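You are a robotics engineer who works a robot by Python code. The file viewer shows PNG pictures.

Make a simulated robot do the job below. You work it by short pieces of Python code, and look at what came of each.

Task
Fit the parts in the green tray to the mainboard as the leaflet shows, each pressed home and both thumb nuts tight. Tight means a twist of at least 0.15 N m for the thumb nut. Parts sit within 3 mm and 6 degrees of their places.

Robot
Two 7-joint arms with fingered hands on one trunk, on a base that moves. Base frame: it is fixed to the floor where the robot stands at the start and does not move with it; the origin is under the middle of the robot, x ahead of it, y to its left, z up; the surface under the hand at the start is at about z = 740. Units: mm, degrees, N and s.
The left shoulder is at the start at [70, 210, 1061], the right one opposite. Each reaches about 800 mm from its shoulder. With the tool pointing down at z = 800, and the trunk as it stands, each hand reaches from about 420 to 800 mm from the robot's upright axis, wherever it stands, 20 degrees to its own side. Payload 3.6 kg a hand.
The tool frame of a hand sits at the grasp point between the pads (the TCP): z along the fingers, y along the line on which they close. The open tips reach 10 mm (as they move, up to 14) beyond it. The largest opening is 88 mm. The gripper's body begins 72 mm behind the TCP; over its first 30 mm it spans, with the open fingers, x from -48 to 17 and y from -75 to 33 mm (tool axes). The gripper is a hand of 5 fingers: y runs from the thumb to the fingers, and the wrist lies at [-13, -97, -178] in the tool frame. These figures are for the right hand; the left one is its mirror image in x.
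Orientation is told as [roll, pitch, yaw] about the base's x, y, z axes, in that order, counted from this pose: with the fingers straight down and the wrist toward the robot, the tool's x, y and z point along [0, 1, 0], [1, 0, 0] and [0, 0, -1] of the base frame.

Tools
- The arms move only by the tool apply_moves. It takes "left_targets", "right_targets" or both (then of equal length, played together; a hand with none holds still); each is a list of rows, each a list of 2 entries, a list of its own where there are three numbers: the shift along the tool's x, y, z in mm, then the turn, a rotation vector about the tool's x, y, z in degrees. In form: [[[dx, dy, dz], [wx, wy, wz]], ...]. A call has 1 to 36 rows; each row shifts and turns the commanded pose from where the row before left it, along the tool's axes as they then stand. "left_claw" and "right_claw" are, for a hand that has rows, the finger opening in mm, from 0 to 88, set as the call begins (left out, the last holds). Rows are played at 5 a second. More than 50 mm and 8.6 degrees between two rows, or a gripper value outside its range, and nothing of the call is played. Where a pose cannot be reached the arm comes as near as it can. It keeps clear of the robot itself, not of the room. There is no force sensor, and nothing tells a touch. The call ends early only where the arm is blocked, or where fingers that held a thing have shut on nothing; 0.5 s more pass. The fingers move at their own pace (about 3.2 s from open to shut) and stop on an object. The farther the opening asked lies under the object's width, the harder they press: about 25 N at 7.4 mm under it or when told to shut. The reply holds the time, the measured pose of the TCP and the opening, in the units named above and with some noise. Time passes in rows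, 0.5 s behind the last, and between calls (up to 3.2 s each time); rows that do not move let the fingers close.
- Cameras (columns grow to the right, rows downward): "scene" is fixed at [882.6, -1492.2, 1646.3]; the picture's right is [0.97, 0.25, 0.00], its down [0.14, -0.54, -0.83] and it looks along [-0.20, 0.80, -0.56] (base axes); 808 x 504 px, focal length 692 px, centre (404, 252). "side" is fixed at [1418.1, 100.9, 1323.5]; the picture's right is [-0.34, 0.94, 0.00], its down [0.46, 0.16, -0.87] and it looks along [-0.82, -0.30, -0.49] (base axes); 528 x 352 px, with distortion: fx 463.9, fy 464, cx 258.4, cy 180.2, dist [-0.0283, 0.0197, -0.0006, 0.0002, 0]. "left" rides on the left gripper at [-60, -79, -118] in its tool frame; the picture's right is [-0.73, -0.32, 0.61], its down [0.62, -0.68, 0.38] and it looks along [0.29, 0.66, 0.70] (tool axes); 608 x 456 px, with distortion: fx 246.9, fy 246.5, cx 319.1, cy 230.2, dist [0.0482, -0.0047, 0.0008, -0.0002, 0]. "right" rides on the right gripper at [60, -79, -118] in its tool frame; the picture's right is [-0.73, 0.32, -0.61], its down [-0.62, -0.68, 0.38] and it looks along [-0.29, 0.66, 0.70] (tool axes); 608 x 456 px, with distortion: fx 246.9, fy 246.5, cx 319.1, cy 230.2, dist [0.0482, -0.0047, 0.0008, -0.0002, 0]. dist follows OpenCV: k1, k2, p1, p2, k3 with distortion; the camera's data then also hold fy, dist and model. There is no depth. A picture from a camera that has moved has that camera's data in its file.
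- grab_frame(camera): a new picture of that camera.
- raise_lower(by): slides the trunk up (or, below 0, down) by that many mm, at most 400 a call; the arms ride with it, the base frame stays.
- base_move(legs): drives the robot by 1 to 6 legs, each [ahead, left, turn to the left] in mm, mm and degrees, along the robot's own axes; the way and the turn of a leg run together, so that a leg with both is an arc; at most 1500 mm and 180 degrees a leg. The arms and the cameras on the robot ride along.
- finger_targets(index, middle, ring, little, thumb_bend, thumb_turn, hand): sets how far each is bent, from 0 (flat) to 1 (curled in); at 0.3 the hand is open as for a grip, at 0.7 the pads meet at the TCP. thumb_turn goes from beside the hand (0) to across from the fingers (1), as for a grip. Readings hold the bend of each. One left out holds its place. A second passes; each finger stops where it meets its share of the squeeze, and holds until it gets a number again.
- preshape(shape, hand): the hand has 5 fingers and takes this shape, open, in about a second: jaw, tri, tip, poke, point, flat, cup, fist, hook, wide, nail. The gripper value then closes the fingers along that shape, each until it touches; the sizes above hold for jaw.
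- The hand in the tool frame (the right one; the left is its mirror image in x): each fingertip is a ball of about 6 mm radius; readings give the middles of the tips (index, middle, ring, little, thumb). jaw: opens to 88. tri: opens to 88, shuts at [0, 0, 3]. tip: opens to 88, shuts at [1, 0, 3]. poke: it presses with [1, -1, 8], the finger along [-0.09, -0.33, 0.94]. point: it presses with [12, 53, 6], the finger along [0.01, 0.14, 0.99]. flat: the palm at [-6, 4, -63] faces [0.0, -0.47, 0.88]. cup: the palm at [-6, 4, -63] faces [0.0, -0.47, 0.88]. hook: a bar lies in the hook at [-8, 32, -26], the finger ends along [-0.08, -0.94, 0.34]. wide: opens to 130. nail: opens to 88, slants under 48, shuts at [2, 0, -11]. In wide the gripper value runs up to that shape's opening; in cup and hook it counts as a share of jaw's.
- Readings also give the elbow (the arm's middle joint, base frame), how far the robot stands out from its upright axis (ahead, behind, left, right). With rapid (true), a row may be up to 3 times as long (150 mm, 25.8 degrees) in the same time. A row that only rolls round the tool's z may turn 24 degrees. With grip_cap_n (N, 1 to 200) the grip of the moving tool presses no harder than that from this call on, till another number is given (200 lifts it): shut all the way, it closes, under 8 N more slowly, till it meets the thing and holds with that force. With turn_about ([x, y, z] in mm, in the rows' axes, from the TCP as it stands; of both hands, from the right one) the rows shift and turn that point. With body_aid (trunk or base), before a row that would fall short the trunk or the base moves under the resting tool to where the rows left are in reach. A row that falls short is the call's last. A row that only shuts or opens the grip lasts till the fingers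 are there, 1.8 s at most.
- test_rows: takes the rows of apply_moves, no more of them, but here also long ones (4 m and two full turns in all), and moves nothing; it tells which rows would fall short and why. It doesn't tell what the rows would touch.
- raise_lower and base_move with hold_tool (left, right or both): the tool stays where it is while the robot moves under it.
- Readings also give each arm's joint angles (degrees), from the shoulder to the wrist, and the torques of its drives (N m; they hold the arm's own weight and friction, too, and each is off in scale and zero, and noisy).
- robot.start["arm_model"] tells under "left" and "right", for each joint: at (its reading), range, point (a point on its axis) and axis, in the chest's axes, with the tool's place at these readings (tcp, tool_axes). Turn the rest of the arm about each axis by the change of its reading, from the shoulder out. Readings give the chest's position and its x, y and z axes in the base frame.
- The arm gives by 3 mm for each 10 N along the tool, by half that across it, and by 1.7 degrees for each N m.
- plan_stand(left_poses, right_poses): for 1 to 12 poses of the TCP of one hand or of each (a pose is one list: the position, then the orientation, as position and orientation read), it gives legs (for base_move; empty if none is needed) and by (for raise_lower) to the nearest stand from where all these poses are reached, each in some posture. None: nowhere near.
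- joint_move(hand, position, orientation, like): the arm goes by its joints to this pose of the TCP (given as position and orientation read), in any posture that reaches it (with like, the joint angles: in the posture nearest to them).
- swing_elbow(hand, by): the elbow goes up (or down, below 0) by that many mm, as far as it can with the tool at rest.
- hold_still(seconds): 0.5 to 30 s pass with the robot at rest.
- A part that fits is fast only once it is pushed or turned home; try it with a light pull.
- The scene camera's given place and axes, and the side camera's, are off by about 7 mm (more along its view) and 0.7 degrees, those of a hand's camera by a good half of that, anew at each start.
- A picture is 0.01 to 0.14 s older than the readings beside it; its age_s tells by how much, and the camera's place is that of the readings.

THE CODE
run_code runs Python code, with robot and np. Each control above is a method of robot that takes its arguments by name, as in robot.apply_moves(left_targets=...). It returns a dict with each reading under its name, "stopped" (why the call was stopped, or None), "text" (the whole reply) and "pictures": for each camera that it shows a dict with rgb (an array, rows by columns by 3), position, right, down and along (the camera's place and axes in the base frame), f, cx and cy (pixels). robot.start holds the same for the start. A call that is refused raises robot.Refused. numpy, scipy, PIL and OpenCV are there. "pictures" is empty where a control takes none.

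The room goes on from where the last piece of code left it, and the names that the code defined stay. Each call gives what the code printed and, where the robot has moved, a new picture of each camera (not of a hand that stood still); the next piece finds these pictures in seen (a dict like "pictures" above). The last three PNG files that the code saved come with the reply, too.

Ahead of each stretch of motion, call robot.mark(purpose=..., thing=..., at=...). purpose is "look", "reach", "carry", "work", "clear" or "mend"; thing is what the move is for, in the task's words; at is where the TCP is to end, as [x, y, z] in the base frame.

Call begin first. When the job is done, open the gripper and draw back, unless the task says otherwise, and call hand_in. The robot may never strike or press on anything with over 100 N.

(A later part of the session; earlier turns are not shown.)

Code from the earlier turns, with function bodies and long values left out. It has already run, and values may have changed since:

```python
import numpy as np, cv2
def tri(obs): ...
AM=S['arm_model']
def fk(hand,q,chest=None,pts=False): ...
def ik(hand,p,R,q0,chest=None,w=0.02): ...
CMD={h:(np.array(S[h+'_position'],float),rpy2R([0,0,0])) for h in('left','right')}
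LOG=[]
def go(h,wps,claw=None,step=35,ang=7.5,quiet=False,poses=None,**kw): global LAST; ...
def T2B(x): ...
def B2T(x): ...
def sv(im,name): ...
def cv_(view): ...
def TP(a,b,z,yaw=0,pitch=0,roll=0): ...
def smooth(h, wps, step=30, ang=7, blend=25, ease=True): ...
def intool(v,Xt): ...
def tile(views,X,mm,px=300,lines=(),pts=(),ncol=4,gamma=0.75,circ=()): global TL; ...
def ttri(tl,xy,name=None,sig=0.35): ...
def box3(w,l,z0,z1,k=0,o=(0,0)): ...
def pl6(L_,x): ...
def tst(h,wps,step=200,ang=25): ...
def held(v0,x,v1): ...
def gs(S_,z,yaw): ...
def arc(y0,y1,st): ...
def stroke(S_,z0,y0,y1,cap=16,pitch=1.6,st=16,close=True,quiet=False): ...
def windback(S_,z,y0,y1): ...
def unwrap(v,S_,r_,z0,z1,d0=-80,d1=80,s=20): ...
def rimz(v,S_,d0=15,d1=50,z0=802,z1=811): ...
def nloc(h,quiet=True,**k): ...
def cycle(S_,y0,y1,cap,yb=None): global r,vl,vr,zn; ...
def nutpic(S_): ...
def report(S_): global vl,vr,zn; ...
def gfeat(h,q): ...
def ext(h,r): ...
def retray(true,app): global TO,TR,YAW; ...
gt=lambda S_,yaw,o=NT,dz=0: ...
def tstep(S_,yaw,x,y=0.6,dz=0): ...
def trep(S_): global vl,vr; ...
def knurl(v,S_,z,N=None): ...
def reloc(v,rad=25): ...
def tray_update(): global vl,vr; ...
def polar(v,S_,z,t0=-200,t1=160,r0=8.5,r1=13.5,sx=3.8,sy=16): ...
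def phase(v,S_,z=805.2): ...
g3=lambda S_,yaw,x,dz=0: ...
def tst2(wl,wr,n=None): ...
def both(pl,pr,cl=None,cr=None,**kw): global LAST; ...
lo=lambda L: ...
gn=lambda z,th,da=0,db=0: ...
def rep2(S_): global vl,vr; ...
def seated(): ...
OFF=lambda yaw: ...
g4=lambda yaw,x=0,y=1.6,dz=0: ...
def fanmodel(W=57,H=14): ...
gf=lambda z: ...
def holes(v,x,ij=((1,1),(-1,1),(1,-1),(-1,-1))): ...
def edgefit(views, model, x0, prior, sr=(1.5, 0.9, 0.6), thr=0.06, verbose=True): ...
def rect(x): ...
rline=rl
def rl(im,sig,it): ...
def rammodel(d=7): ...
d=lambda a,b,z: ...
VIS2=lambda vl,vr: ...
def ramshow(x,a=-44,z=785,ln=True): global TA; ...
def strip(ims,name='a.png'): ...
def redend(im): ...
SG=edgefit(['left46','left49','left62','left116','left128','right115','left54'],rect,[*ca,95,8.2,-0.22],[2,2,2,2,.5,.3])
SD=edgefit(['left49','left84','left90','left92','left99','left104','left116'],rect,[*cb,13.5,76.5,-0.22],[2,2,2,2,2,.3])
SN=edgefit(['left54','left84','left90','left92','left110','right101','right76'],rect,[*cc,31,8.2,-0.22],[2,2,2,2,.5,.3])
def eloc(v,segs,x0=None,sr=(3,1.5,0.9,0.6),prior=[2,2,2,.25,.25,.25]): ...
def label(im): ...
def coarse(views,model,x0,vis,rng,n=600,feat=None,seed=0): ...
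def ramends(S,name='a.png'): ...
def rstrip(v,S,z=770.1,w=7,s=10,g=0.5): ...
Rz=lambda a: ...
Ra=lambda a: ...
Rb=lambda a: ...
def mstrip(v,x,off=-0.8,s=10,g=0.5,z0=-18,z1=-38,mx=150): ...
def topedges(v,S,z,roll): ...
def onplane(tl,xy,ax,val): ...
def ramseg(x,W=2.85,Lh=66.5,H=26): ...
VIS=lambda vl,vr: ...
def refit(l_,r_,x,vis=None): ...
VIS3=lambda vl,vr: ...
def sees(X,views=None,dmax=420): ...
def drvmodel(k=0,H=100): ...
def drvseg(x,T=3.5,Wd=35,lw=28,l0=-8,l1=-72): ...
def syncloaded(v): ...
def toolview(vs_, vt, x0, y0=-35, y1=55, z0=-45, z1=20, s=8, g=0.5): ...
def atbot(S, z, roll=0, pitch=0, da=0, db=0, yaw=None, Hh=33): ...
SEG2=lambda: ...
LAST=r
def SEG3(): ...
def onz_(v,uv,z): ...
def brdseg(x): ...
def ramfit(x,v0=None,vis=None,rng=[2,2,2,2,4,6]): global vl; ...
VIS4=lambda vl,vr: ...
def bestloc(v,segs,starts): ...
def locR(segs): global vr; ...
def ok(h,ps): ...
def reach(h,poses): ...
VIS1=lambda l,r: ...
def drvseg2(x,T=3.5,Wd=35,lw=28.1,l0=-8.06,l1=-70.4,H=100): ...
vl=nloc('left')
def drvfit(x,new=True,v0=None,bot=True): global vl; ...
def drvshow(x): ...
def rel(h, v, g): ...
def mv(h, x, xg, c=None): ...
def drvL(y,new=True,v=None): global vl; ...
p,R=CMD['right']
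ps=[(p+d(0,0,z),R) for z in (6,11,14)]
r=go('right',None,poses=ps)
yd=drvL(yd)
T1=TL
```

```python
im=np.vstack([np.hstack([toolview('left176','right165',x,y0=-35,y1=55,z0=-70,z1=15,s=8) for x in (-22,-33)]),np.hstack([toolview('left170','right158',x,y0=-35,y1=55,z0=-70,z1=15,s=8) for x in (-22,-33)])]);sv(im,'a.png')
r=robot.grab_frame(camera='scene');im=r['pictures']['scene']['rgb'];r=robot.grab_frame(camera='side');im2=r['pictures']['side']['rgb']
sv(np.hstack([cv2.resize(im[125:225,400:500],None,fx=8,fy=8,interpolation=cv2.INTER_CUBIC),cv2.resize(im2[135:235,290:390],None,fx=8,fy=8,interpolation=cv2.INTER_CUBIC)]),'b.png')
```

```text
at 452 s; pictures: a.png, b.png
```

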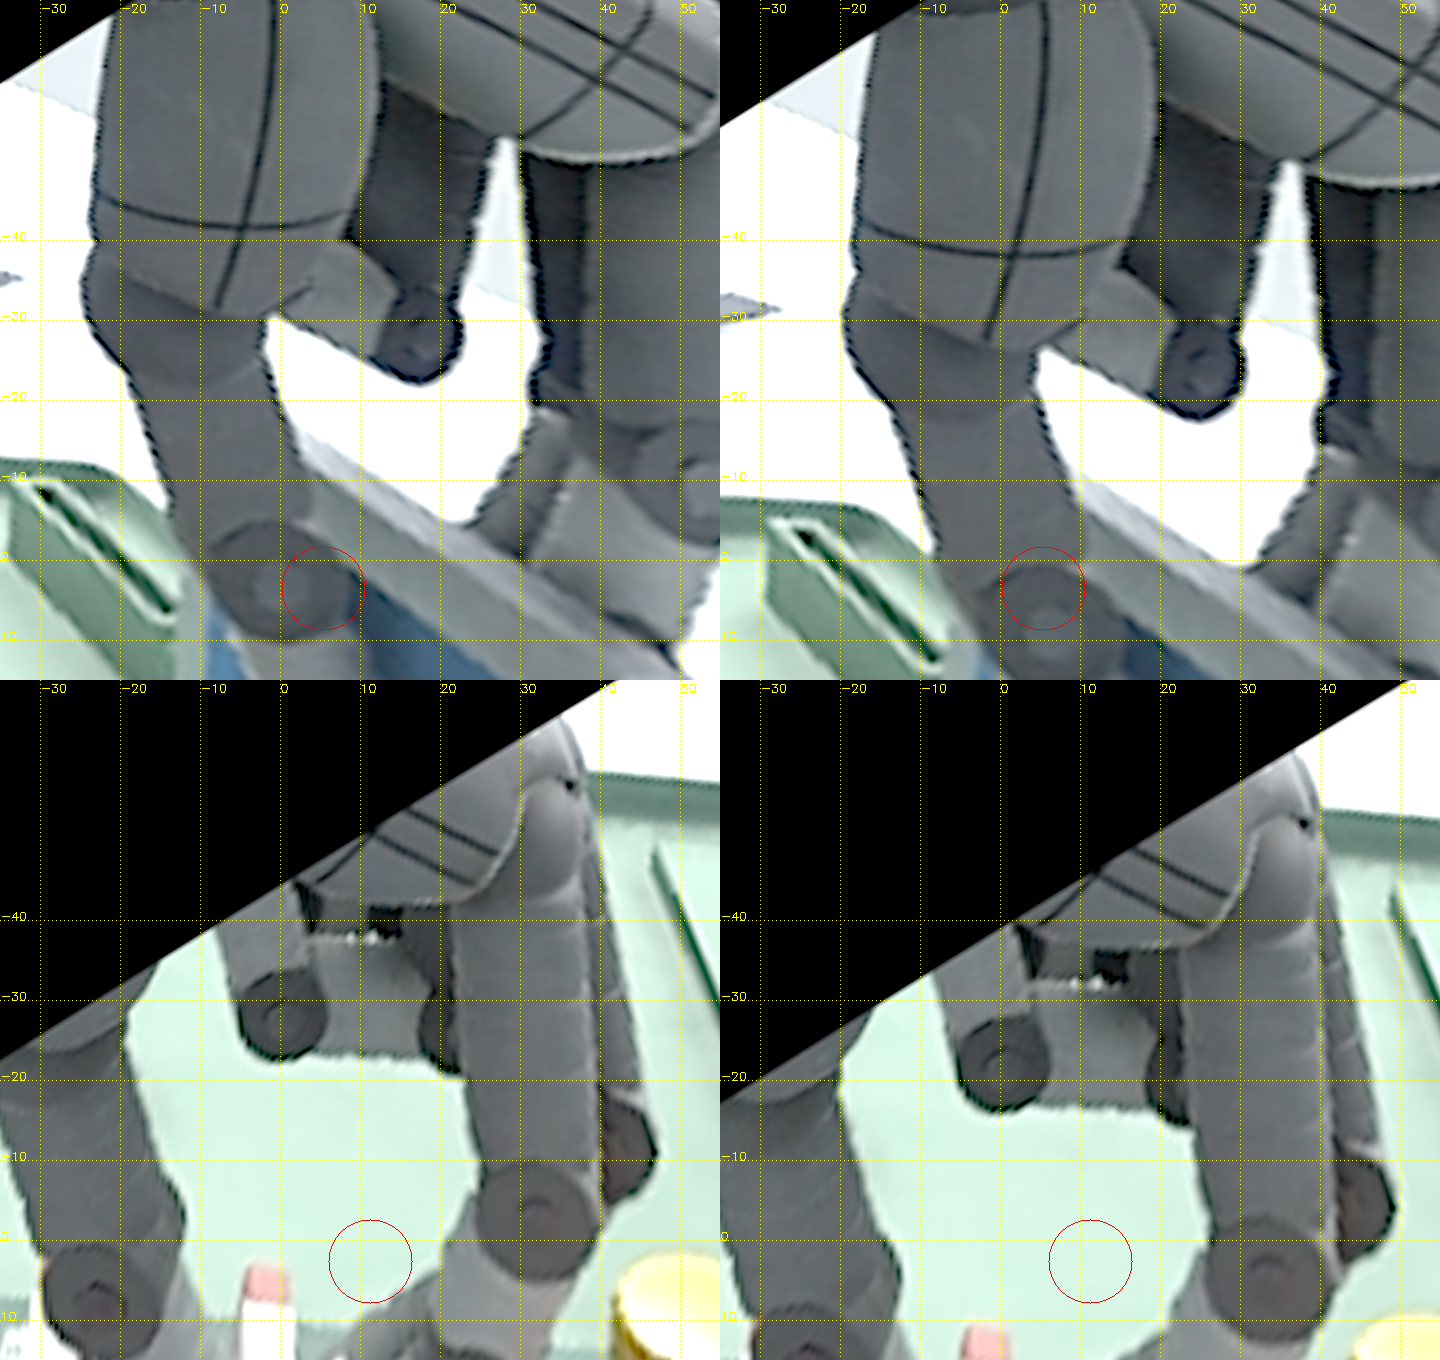

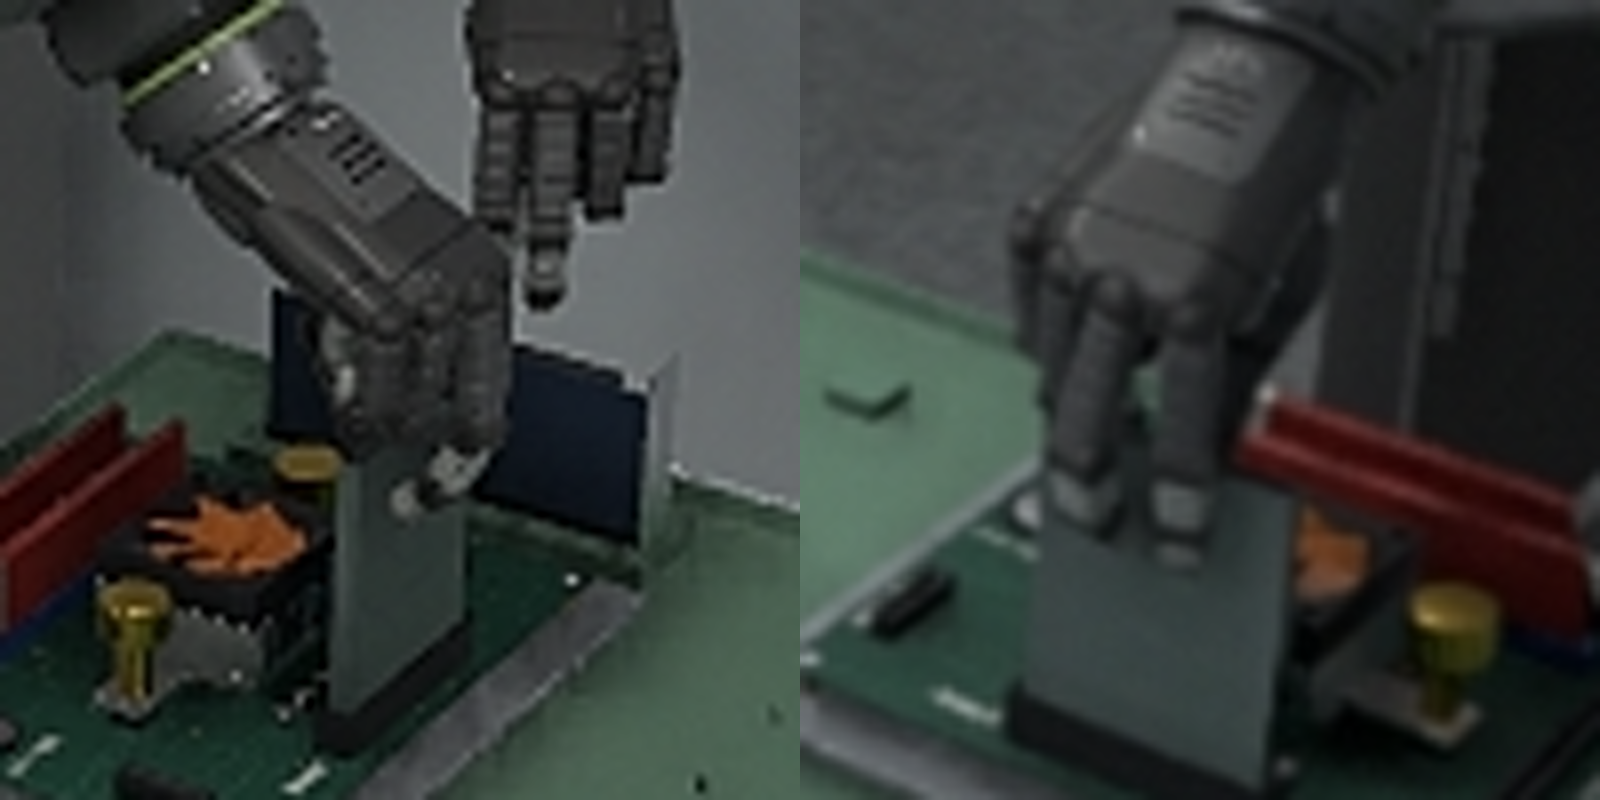

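```python
p,R=CMD['right']
up=[(p+d(0.5,0,-1),R),(p+d(0.8,0,2),R),(p+d(1,0,14),R),(p+d(1,0,32),R)]
gN=TP(175.3,-181.6,809,90,-4.5,0)
C0=CMD['right'];CMD['right']=up[-1]
ps=smooth('right',[TP(90,-55,895,15,-4.5,0),TP(168,-172,845,88,-4.5,0),gN],step=34,ang=8,blend=20)
CMD['right']=C0
print(len(ps),reach('right',up+ps))
tst('right',[up[-1],TP(90,-55,895,15,-4.5,0),gN,TP(175.3,-181.6,790,90,-4.5,0),TP(175.3,-181.6,825,90,-4.5,0),TP(49,-120.6,830,90,-4.5,0),TP(49,-120.6,795,90,-4.5,0),TP(49,-120.6,795,96,-12,5),TP(49,-120.6,795,96,3,-5)],step=60,ang=10)
sv(tile(['right165','left176','right112','left103'],[48,-120.6,770],30,px=600,ncol=2,lines=[rline(SN,2)],gamma=0.55),'a.png');print(SN,SG)
```

```text
14 ok
21 rows: every row is in reach
[  48.16 -120.62  769.98   31.79    8.26   -0.32] [  8.94  51.43 769.84  95.78   8.25  -0.22]
at 452 s; pictures: scene, side, a.png
```

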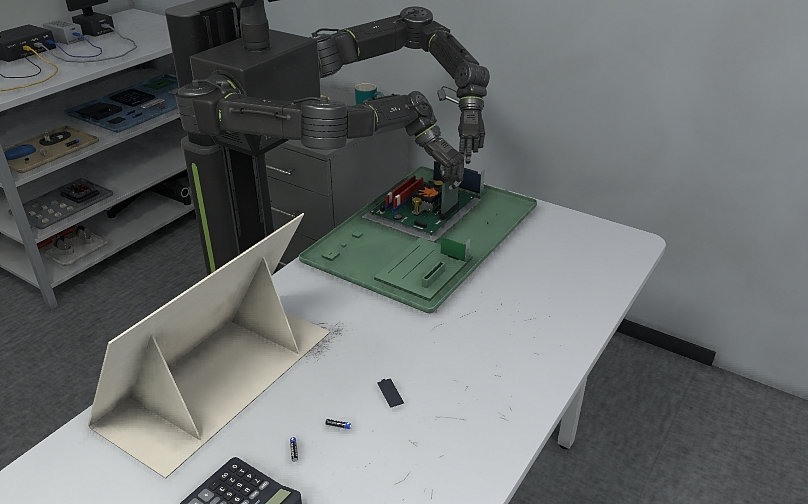

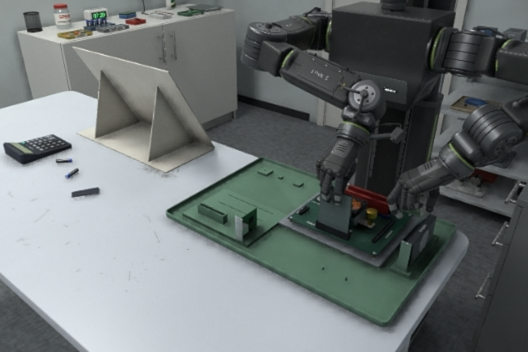

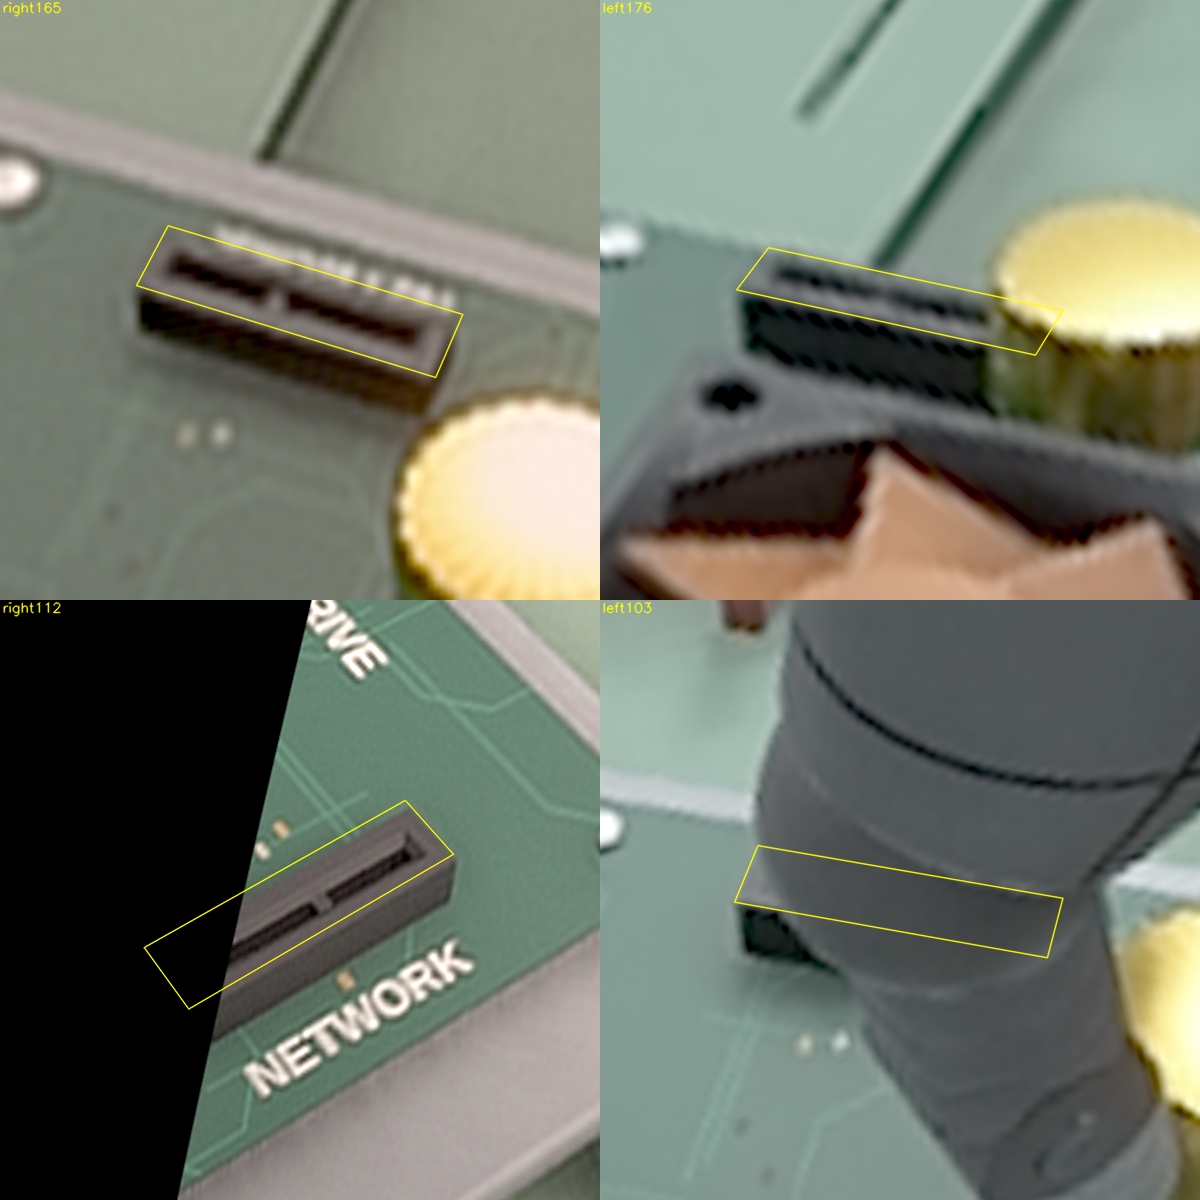

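```python
cs=robot.grab_frame(camera='scene')['pictures']['scene'];
X,e=tri([(cv_('scene0'),np.array([303,214.])),(cv_('side0'),np.array([168,71.]))]);print(X.round(),B2T(X).round(),e)
print([ (r['t'],r['right_elbow']) for h,c,r in LOG if 'right_elbow' in r and r['right_elbow'][2]<1060][-5:])
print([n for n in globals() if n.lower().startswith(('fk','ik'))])
```

```text
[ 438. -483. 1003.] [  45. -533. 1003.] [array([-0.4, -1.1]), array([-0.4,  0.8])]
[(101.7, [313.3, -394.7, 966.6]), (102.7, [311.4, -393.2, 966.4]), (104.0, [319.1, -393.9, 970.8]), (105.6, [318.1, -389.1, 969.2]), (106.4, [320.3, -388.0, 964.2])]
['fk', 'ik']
at 452 s; pictures: none, as the robot has not moved
```

```python
X2,e=tri([(cv_('scene0'),np.array([110,343.])),(cv_('side0'),np.array([73,47.]))]);print(B2T(X2).round(),e)
print(B2T(LAST['chest position']),B2T(LAST['right_elbow']))
for h,c,r in LOG:
    if h=='right' and r['right_orientation'][2]>25 and r['t']>100: print(r['t'],B2T(r['right_position']).round(),r['right_orientation'],B2T(r['right_elbow']).round(),r['right_joint angles'])
```

```text
[  46. -951. 1002.] [array([-0.6, -1.2]), array([-0.3,  0.5])]
[-439.05 -161.29 1060.  ] [ -69.5  -325.43 1076.  ]
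at 452 s; pictures: none, as the robot has not moved
```

```python
def elbows(h,pose,r=None,n=40):
    r=r or LAST;ch=(np.array(r['chest position']),np.array(r['chest axes']).T);rg=np.array(AM[h]['range']);rs=np.random.RandomState(0);out=[]
    for i in range(n):
        q0=np.array(r[h+'_joint angles']) if i==0 else np.array(r[h+'_joint angles'])+rs.uniform(-70,70,7)
        q,e=ik(h,*pose,q0,ch)
        if e<1:
            P=fk(h,q,ch,True)[2];out.append((q.round(),B2T(P[3]).round(),B2T(P[5]).round(),i))
    return sorted(out,key=lambda o:o[1][2])
print(AM['right']['range'])
for o in elbows('right',TP(175.3,-181.6,791,90,-4.5,0))[::2]:print(o)
print()
for o in elbows('right',TP(49,-120.6,800,90,-4.5,0))[::3]:print(o)
```

```text
[[-66.0, 170.0], [-23.0, 147.0], [-147.0, 147.0], [2.0, 144.0], [-164.0, 164.0], [-81.0, 81.0], [-172.0, 172.0]]
(array([ 64.,   8., -45.,  46.,  81., -80., -67.]), array([ -87., -392.,  945.]), array([ 188., -292.,  961.]), 23)
(array([ 64.,   8., -45.,  46.,  81., -80., -67.]), array([ -87., -392.,  946.]), array([ 188., -292.,  961.]), 7)
(array([ 64.,   8., -45.,  46.,  81., -80., -67.]), array([ -87., -392.,  946.]), array([ 188., -292.,  961.]), 27)
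(array([ 65.,   9., -48.,  46.,  84., -79., -67.]), array([ -85., -396.,  949.]), array([ 188., -292.,  961.]), 10)
(array([ 67.,  10., -55.,  46.,  91., -76., -67.]), array([ -83., -403.,  958.]), array([ 188., -292.,  961.]), 11)
(array([ 68.,  11., -57.,  46.,  92., -75., -67.]), array([ -82., -405.,  960.]), array([ 188., -292.,  961.]), 4)
(array([ 69.,  11., -59.,  46.,  95., -74., -67.]), array([ -81., -407.,  963.]), array([ 188., -292.,  961.]), 32)
(array([ 69.,  11., -60.,  46.,  95., -74., -67.]), array([ -81., -407.,  964.]), array([ 188., -292.,  961.]), 24)
(array([ 70.,  12., -63.,  46.,  98., -73., -67.]), array([ -80., -409.,  968.]), array([ 188., -292.,  961.]), 20)
(array([ 70.,  12., -64.,  46.,  99., -72., -67.]), array([ -80., -410.,  970.]), array([ 188., -292.,  961.]), 17)
(array([ 71.,  12., -67.,  46., 101., -71., -67.]), array([ -79., -411.,  973.]), array([ 188., -292.,  961.]), 34)
(array([ 72.,  13., -70.,  46., 105., -70., -67.]), array([ -78., -413.,  978.]), array([ 188., -292.,  961.]), 18)
(array([ 73.,  13., -72.,  46., 107., -69., -68.]), array([ -77., -414.,  981.]), array([ 188., -292.,  961.]), 5)
(array([ 75.,  14., -76.,  46., 110., -68., -68.]), array([ -76., -416.,  986.]), array([ 188., -292.,  961.]), 15)
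(array([ 79.,  14., -87.,  46., 122., -64., -70.]), array([ -73., -418., 1003.]), array([ 188., -292.,  961.]), 38)
(array([ 80.,  14., -91.,  46., 125., -62., -71.]), array([ -72., -418., 1009.]), array([ 188., -292.,  961.]), 28)
(array([  94.,    9., -131.,   46.,  -10.,   54.,   93.]), array([ -65., -397., 1065.]), array([ 188., -292.,  961.]), 25)
(array([  98.,    6., -142.,   46.,    4.,   54.,   88.]), array([ -64., -384., 1078.]), array([ 188., -292.,  961.]), 2)
(array([  98.,    4., -146.,   46.,    9.,   54.,   86.]), array([ -64., -379., 1081.]), array([ 188., -292.,  961.]), 36)

(array([ 48.,  15., -47.,  90.,  71., -80., -37.]), array([-133., -428.,  875.]), array([  62., -231.,  970.]), 26)
(array([ 56.,  20., -59.,  90.,  80., -71., -35.]), array([-117., -454.,  907.]), array([  62., -231.,  970.]), 14)
(array([ 59.,  21., -62.,  90.,  83., -68., -34.]), array([-113., -460.,  918.]), array([  62., -231.,  970.]), 7)
(array([ 64.,  24., -70.,  90.,  88., -62., -34.]), array([-105., -470.,  941.]), array([  62., -231.,  970.]), 24)
(array([ 67.,  25., -75.,  90.,  91., -59., -34.]), array([-101., -474.,  955.]), array([  62., -231.,  970.]), 0)
(array([ 68.,  25., -75.,  90.,  91., -58., -34.]), array([-100., -474.,  957.]), array([  62., -231.,  970.]), 31)
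(array([ 68.,  25., -76.,  90.,  92., -58., -34.]), array([-100., -475.,  960.]), array([  62., -231.,  970.]), 30)
(array([ 70.,  25., -79.,  90.,  94., -56., -34.]), array([ -97., -477.,  968.]), array([  62., -231.,  970.]), 6)
(array([ 71.,  25., -80.,  90.,  94., -56., -34.]), array([ -97., -477.,  970.]), array([  62., -231.,  970.]), 33)
(array([ 77.,  26., -88.,  90., 101., -49., -35.]), array([ -90., -480.,  997.]), array([  62., -231.,  970.]), 3)
(array([ 84.,  26., -98.,  90., 108., -43., -37.]), array([ -85., -478., 1026.]), array([  62., -231.,  970.]), 28)
(array([ 112.,   11., -139.,   90.,    0.,   23.,   96.]), array([ -80., -411., 1152.]), array([  62., -231.,  970.]), 2)
(array([ 115.,    6., -146.,   90.,   20.,   24.,   81.]), array([ -84., -389., 1169.]), array([  62., -231.,  970.]), 38)
at 452 s; pictures: none, as the robot has not moved
```

```python
robot.mark(purpose='clear',thing='drive',at=list(map(float,up[-1][0])))
r=go('right',None,poses=up,claw=15,grip_cap_n=8)
assert r['right_finger_gap']>10
robot.mark(purpose='reach',thing='network card',at=list(map(float,T2B([175.3,-181.6,791]))))
ps=smooth('right',[TP(90,-55,895,15,-4.5,0),TP(168,-172,845,88,-4.5,0),gN],step=34,ang=8,blend=20)
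ok('right',ps)
r=go('right',None,poses=ps);print(B2T(r['right_elbow']))
vr=nloc('right');yd=drvL(yd)
def nicmodel():
    # origin: top edge of the card over the middle of the connector
    return box3(65,1.6,-44,0,0,o=(-1.4,0))+box3(1,17,-44,10.7,0,o=(31.6,5.9))+box3(25,7.2,-44,-41.5,1)+box3(20,13,-30,-14.3,2,o=(21.1,7.3))+box3(25,1.6,-51,-44,3)
XN0=np.array([174.5,-181.8,794.3,0,0,0])
sv(tile([vr,vl],[174,-182,785],48,px=800,ncol=2,lines=pl6(nicmodel(),XN0),gamma=0.6),'b.png')
```

```text
t 453.1 stopped None
right pos [627.2, -16.4, 878.4] ori [-1.7, -4.0, -17.6] gap 15.9 | cmd [627.  -15.2 877.6] [ -1.7  -4.2 -17.5]
   q [99.5, -3.5, -101.6, 87.2, 58.5, -81.1, 94.9] tau [14.39, 2.17, 5.11, -1.0, -0.33, -0.01, -0.06]
   tips [[7.9, 12.8, 3.2], [-9.5, 13.4, 3.5], [-21.2, -5.7, -51.1], [-30.3, -5.7, -55.6], [0.2, -14.3, 2.1]]
t 456.5 stopped None
right pos [674.2, -192.0, 810.5] ori [0.2, -4.4, 71.4] gap 15.2 | cmd [ 672.9 -191.5  809. ] [ 0.  -4.5 71.5]
   q [80.0, 15.0, -84.4, 47.8, 118.7, -65.8, -67.2] tau [16.83, 0.37, 3.95, 1.11, 0.43, 0.35, -0.02]
   tips [[7.9, 12.8, 3.2], [-7.3, 13.5, 3.2], [-21.0, -6.1, -47.1], [-30.3, -7.1, -52.0], [0.2, -14.3, 2.1]]
[ -73.38 -425.97 1009.3 ]
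right168 pnp n 9 rms px 0.07 | tool [ 177.15 -183.13  810.86] cmd- [-1.85  1.53 -1.86]
left182 pnp n 17 rms px 0.10 | tool [ 36.94 109.49 850.42] cmd- [ 0.67  0.29 -0.38]
edgefit [862.48  -0.03  -0.41   0.12] n 120 med px 0.16
  sd [0.23 0.16 0.13 0.11]
[ 75.97 -30.57 862.48  -0.03  -0.41  -0.3 ]
at 456 s; pictures: scene, right, side, a.png, b.png
```

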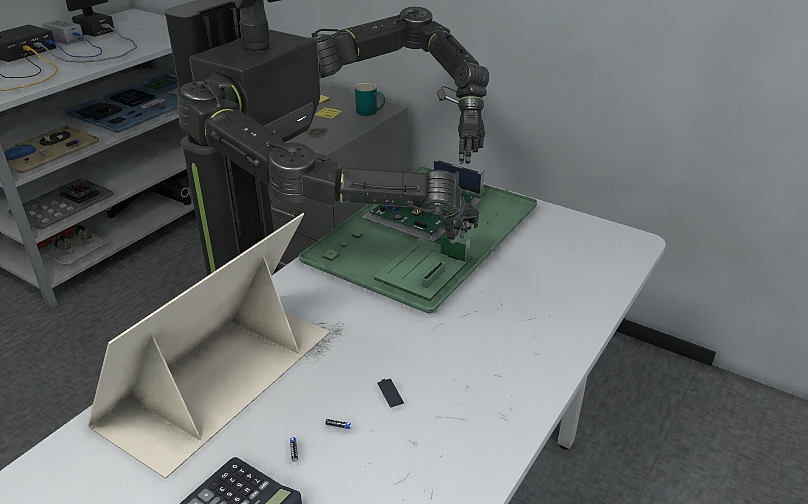

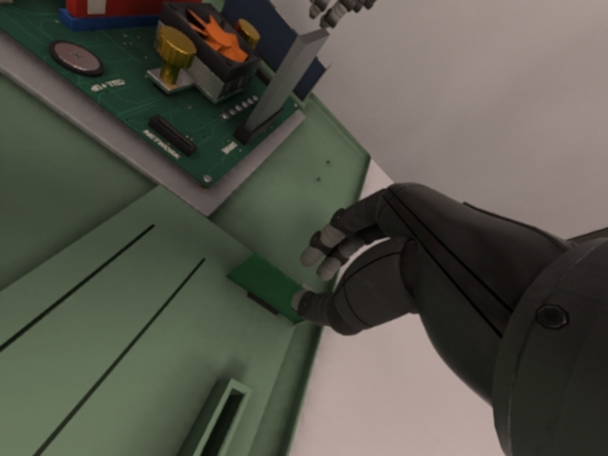

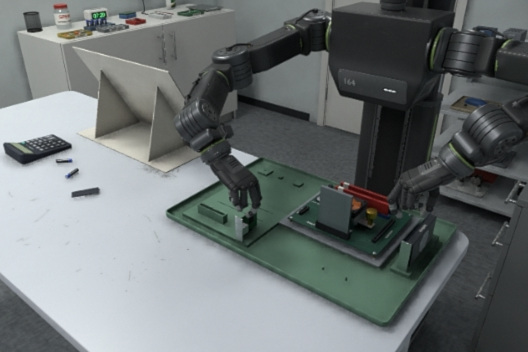

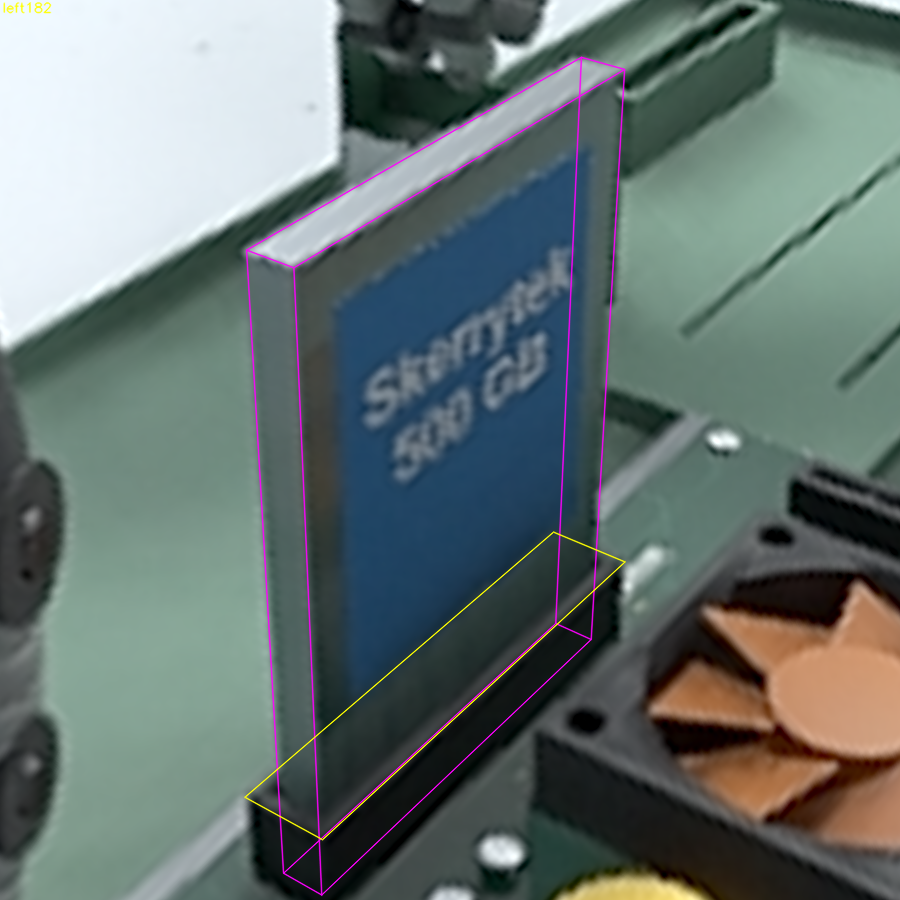

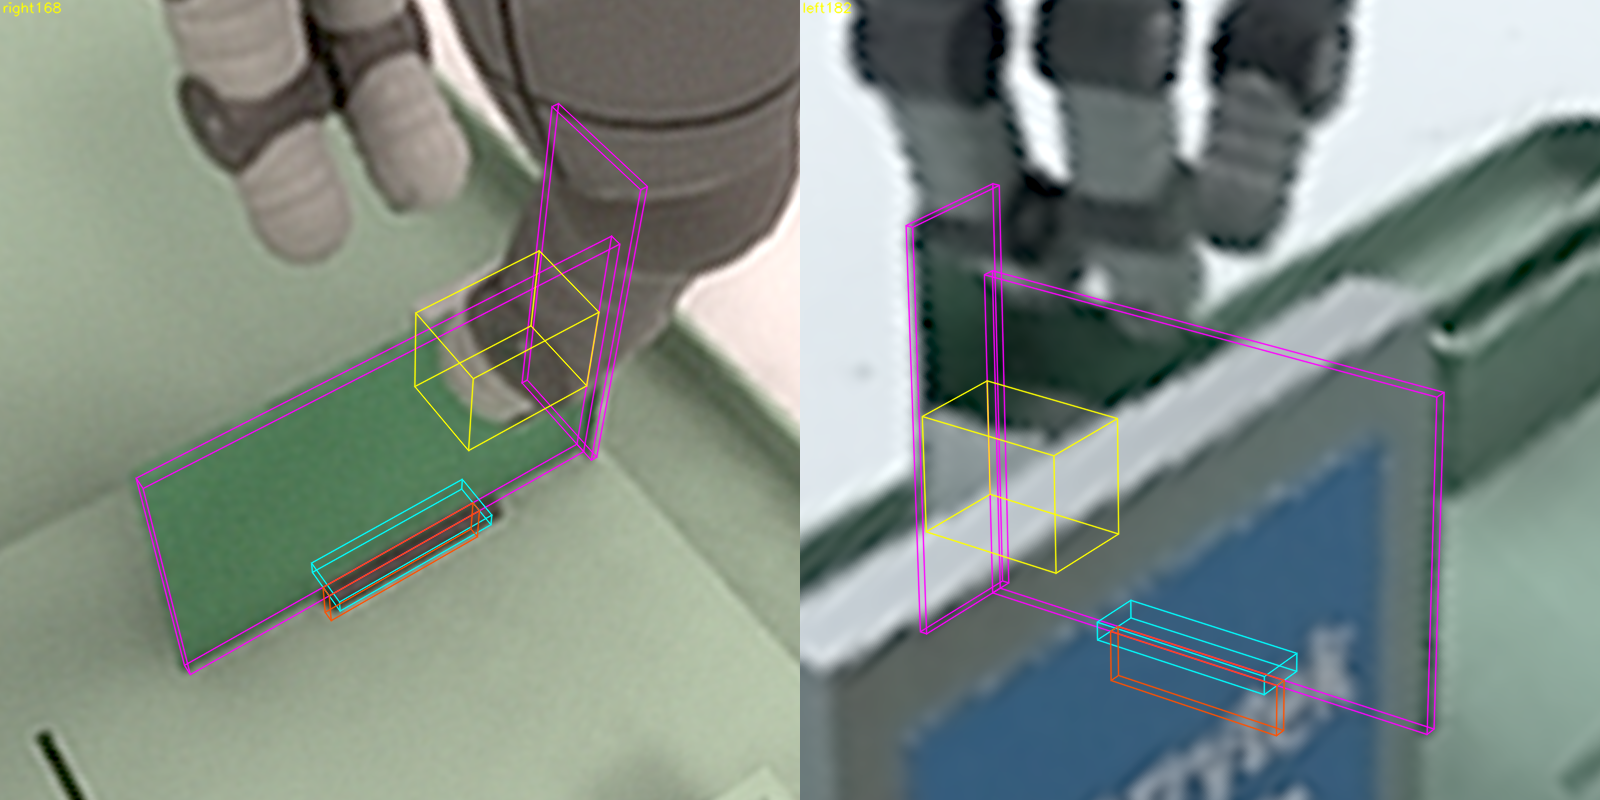

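```python
p,R=CMD['right']
ps=[(p+d(-0.8,1.0,-5),R),(p+d(-1.3,1.3,-14),R),(p+d(-1.3,1.3,-20),R)]
r=go('right',None,poses=ps);print(ext('right',r))
vr=nloc('right')
print(intool(vr,[175.2,-181.8,788]).round(2))
sv(np.hstack([tile([vr],[170,-182,778],40,px=800,ncol=2,lines=l,gamma=0.6) for l in ([],pl6(nicmodel(),XN0))]),'b.png')
```

```text
t 457.4 stopped None
right pos [673.7, -190.7, 792.2] ori [0.1, -4.4, 71.4] gap 15.5 | cmd [ 672.1 -189.9  789. ] [ 0.  -4.5 71.5]
   q [78.0, 14.5, -84.1, 46.9, 117.9, -64.7, -68.5] tau [14.98, 1.63, 3.16, 1.3, 0.12, 0.1, -0.07]
   tips [[7.9, 12.8, 3.2], [-7.5, 12.6, 3.7], [-21.0, -6.1, -47.1], [-30.3, -7.1, -52.0], [0.2, -14.3, 2.1]]
[ 0.31  0.73  1.55  0.    0.   -0.  ]
right169 pnp n 10 rms px 0.06 | tool [ 175.94 -182.49  792.57] cmd- [-1.94  2.19 -3.57]
[0.72 0.35 4.61]
at 457 s; pictures: scene, right, side, b.png
```

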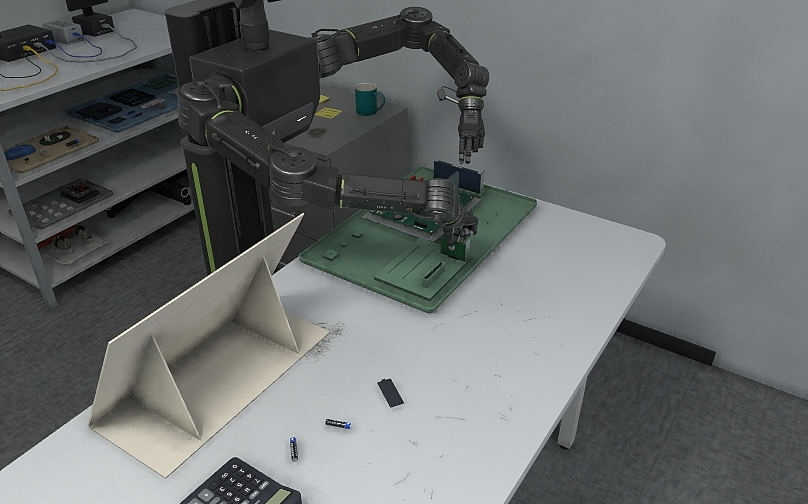

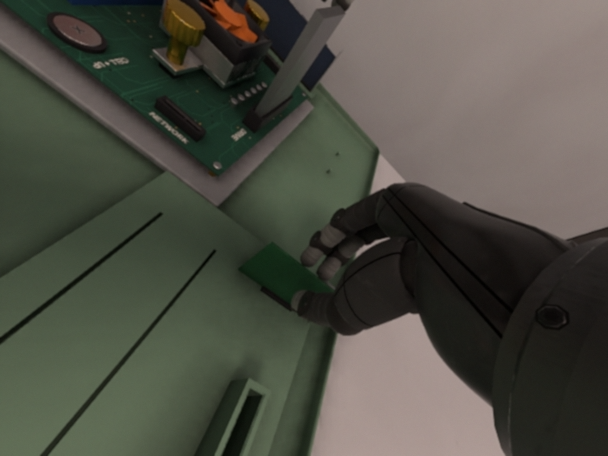

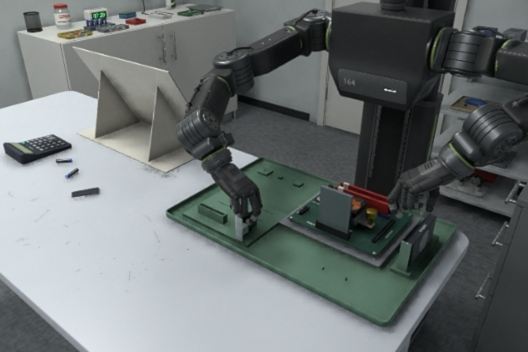

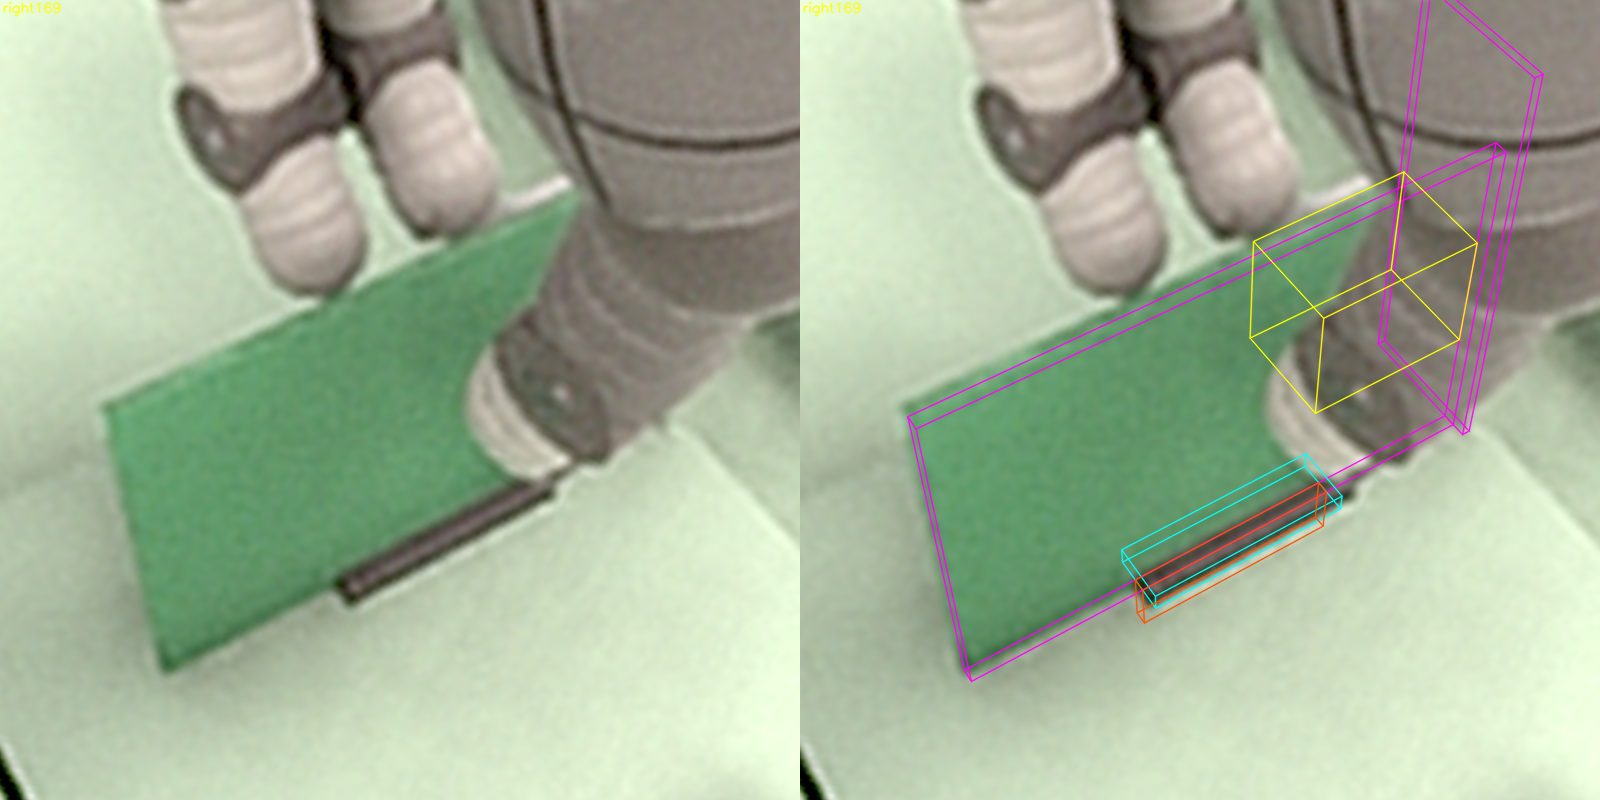

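```python
p,R=CMD['right']
g=(p+d(0,1.7,-1.5),R)
r=go('right',None,poses=[g]*6,claw=0,grip_cap_n=8);print(ext('right',r))
vr=nloc('right');VN0=vr
sv(np.hstack([tile([vr],[170,-182,778],40,px=800,ncol=2,lines=l,gamma=0.6) for l in ([],pl6(nicmodel(),XN0))]),'b.png')
```

```text
t 459.1 stopped None
right pos [674.8, -188.8, 789.9] ori [0.0, -4.5, 71.4] gap 0.3 | cmd [ 672.6 -188.3  787.5] [ 0.  -4.5 71.5]
   q [77.9, 14.2, -84.1, 46.5, 117.8, -64.6, -68.6] tau [14.59, 1.45, 2.33, 1.16, 0.0, 0.2, -0.07]
   tips [[6.6, 2.5, 2.9], [-7.2, 2.7, 0.4], [-21.1, -5.4, -50.3], [-29.7, -5.7, -54.6], [0.0, -8.0, 1.9]]
[-0.19  0.27  3.38  0.    0.    0.03]
right170 pnp n 10 rms px 0.07 | tool [ 176.   -180.33  791.13] cmd- [-2.    1.73 -3.63]
at 459 s; pictures: scene, right, side, b.png
```

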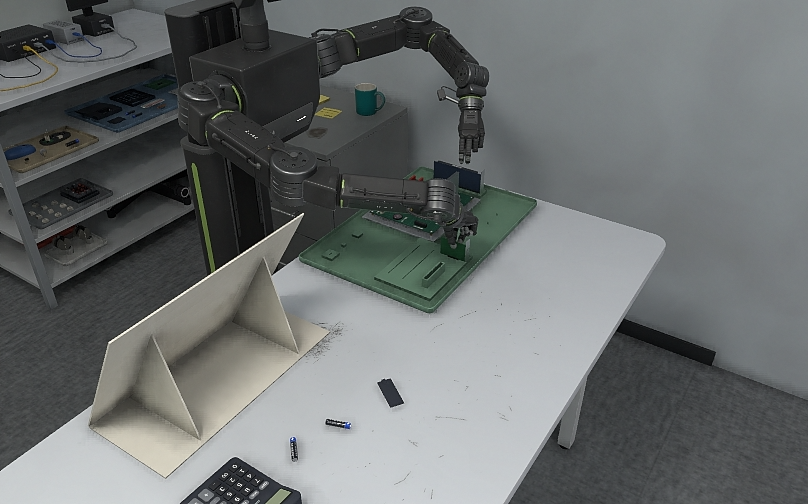

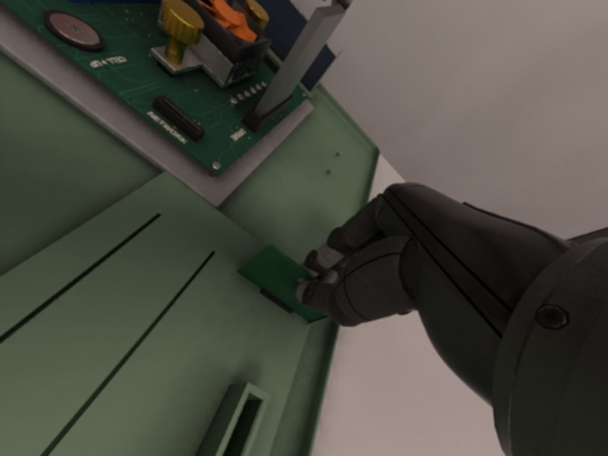

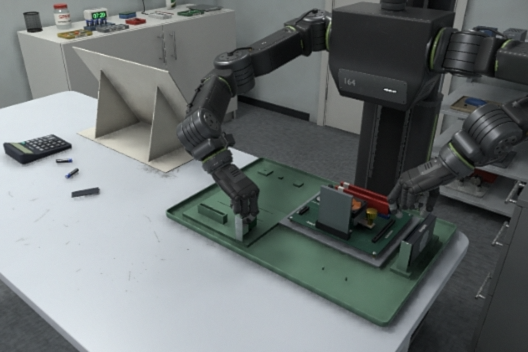

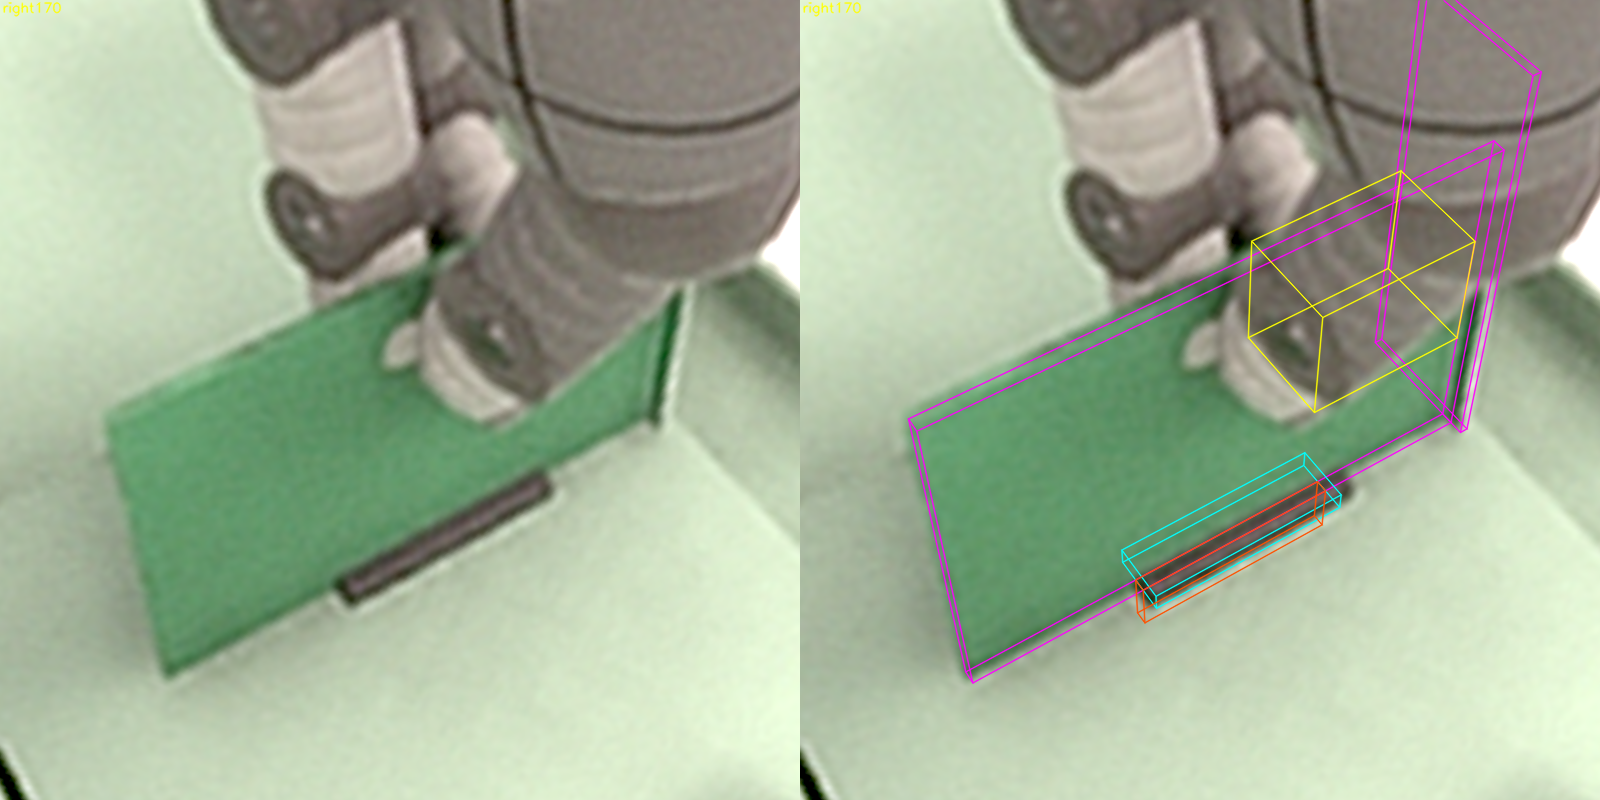

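```python
robot.mark(purpose='carry',thing='network card',at=list(map(float,T2B([49,-120.6,811]))))
p,R=CMD['right']
r=go('right',None,poses=[(p+d(0.3,0,z),R) for z in (3,7,13,21,30)]);print(ext('right',r))
vr=nloc('right');vl=nloc('left')
xn=held(VN0,XN0,vr);print(xn.round(2))
sv(np.vstack([np.hstack([tile([v],xn[:3]+[-3,0,-18],42,px=700,ncol=2,lines=l,gamma=0.6) for l in ([],pl6(nicmodel(),xn))]) for v in (vr,vl)]),'b.png')
```

```text
t 460.8 stopped None
right pos [674.6, -189.3, 819.2] ori [0.2, -4.4, 71.5] gap 0.3 | cmd [ 672.9 -188.4  817.5] [ 0.  -4.5 71.5]
   q [80.3, 15.1, -83.1, 48.7, 117.2, -66.5, -65.7] tau [17.86, 0.43, 4.26, 1.05, 0.54, 0.22, -0.03]
   tips [[6.1, -2.2, 1.9], [-6.4, 4.6, 2.0], [-21.0, -4.7, -54.5], [-30.9, -2.9, -60.2], [-0.9, -8.5, 2.5]]
[ 0.22  0.53 -2.26  0.01 -0.    0.  ]
right171 pnp n 8 rms px 0.08 | tool [ 176.94 -180.39  819.57] cmd- [-2.64  1.79 -2.07]
left183 pnp n 21 rms px 0.11 | tool [ 36.92 109.48 850.46] cmd- [ 0.69  0.3  -0.43]
[ 175.45 -181.85  822.76   -0.19    0.14    0.02]
at 461 s; pictures: scene, right, side, b.png
```

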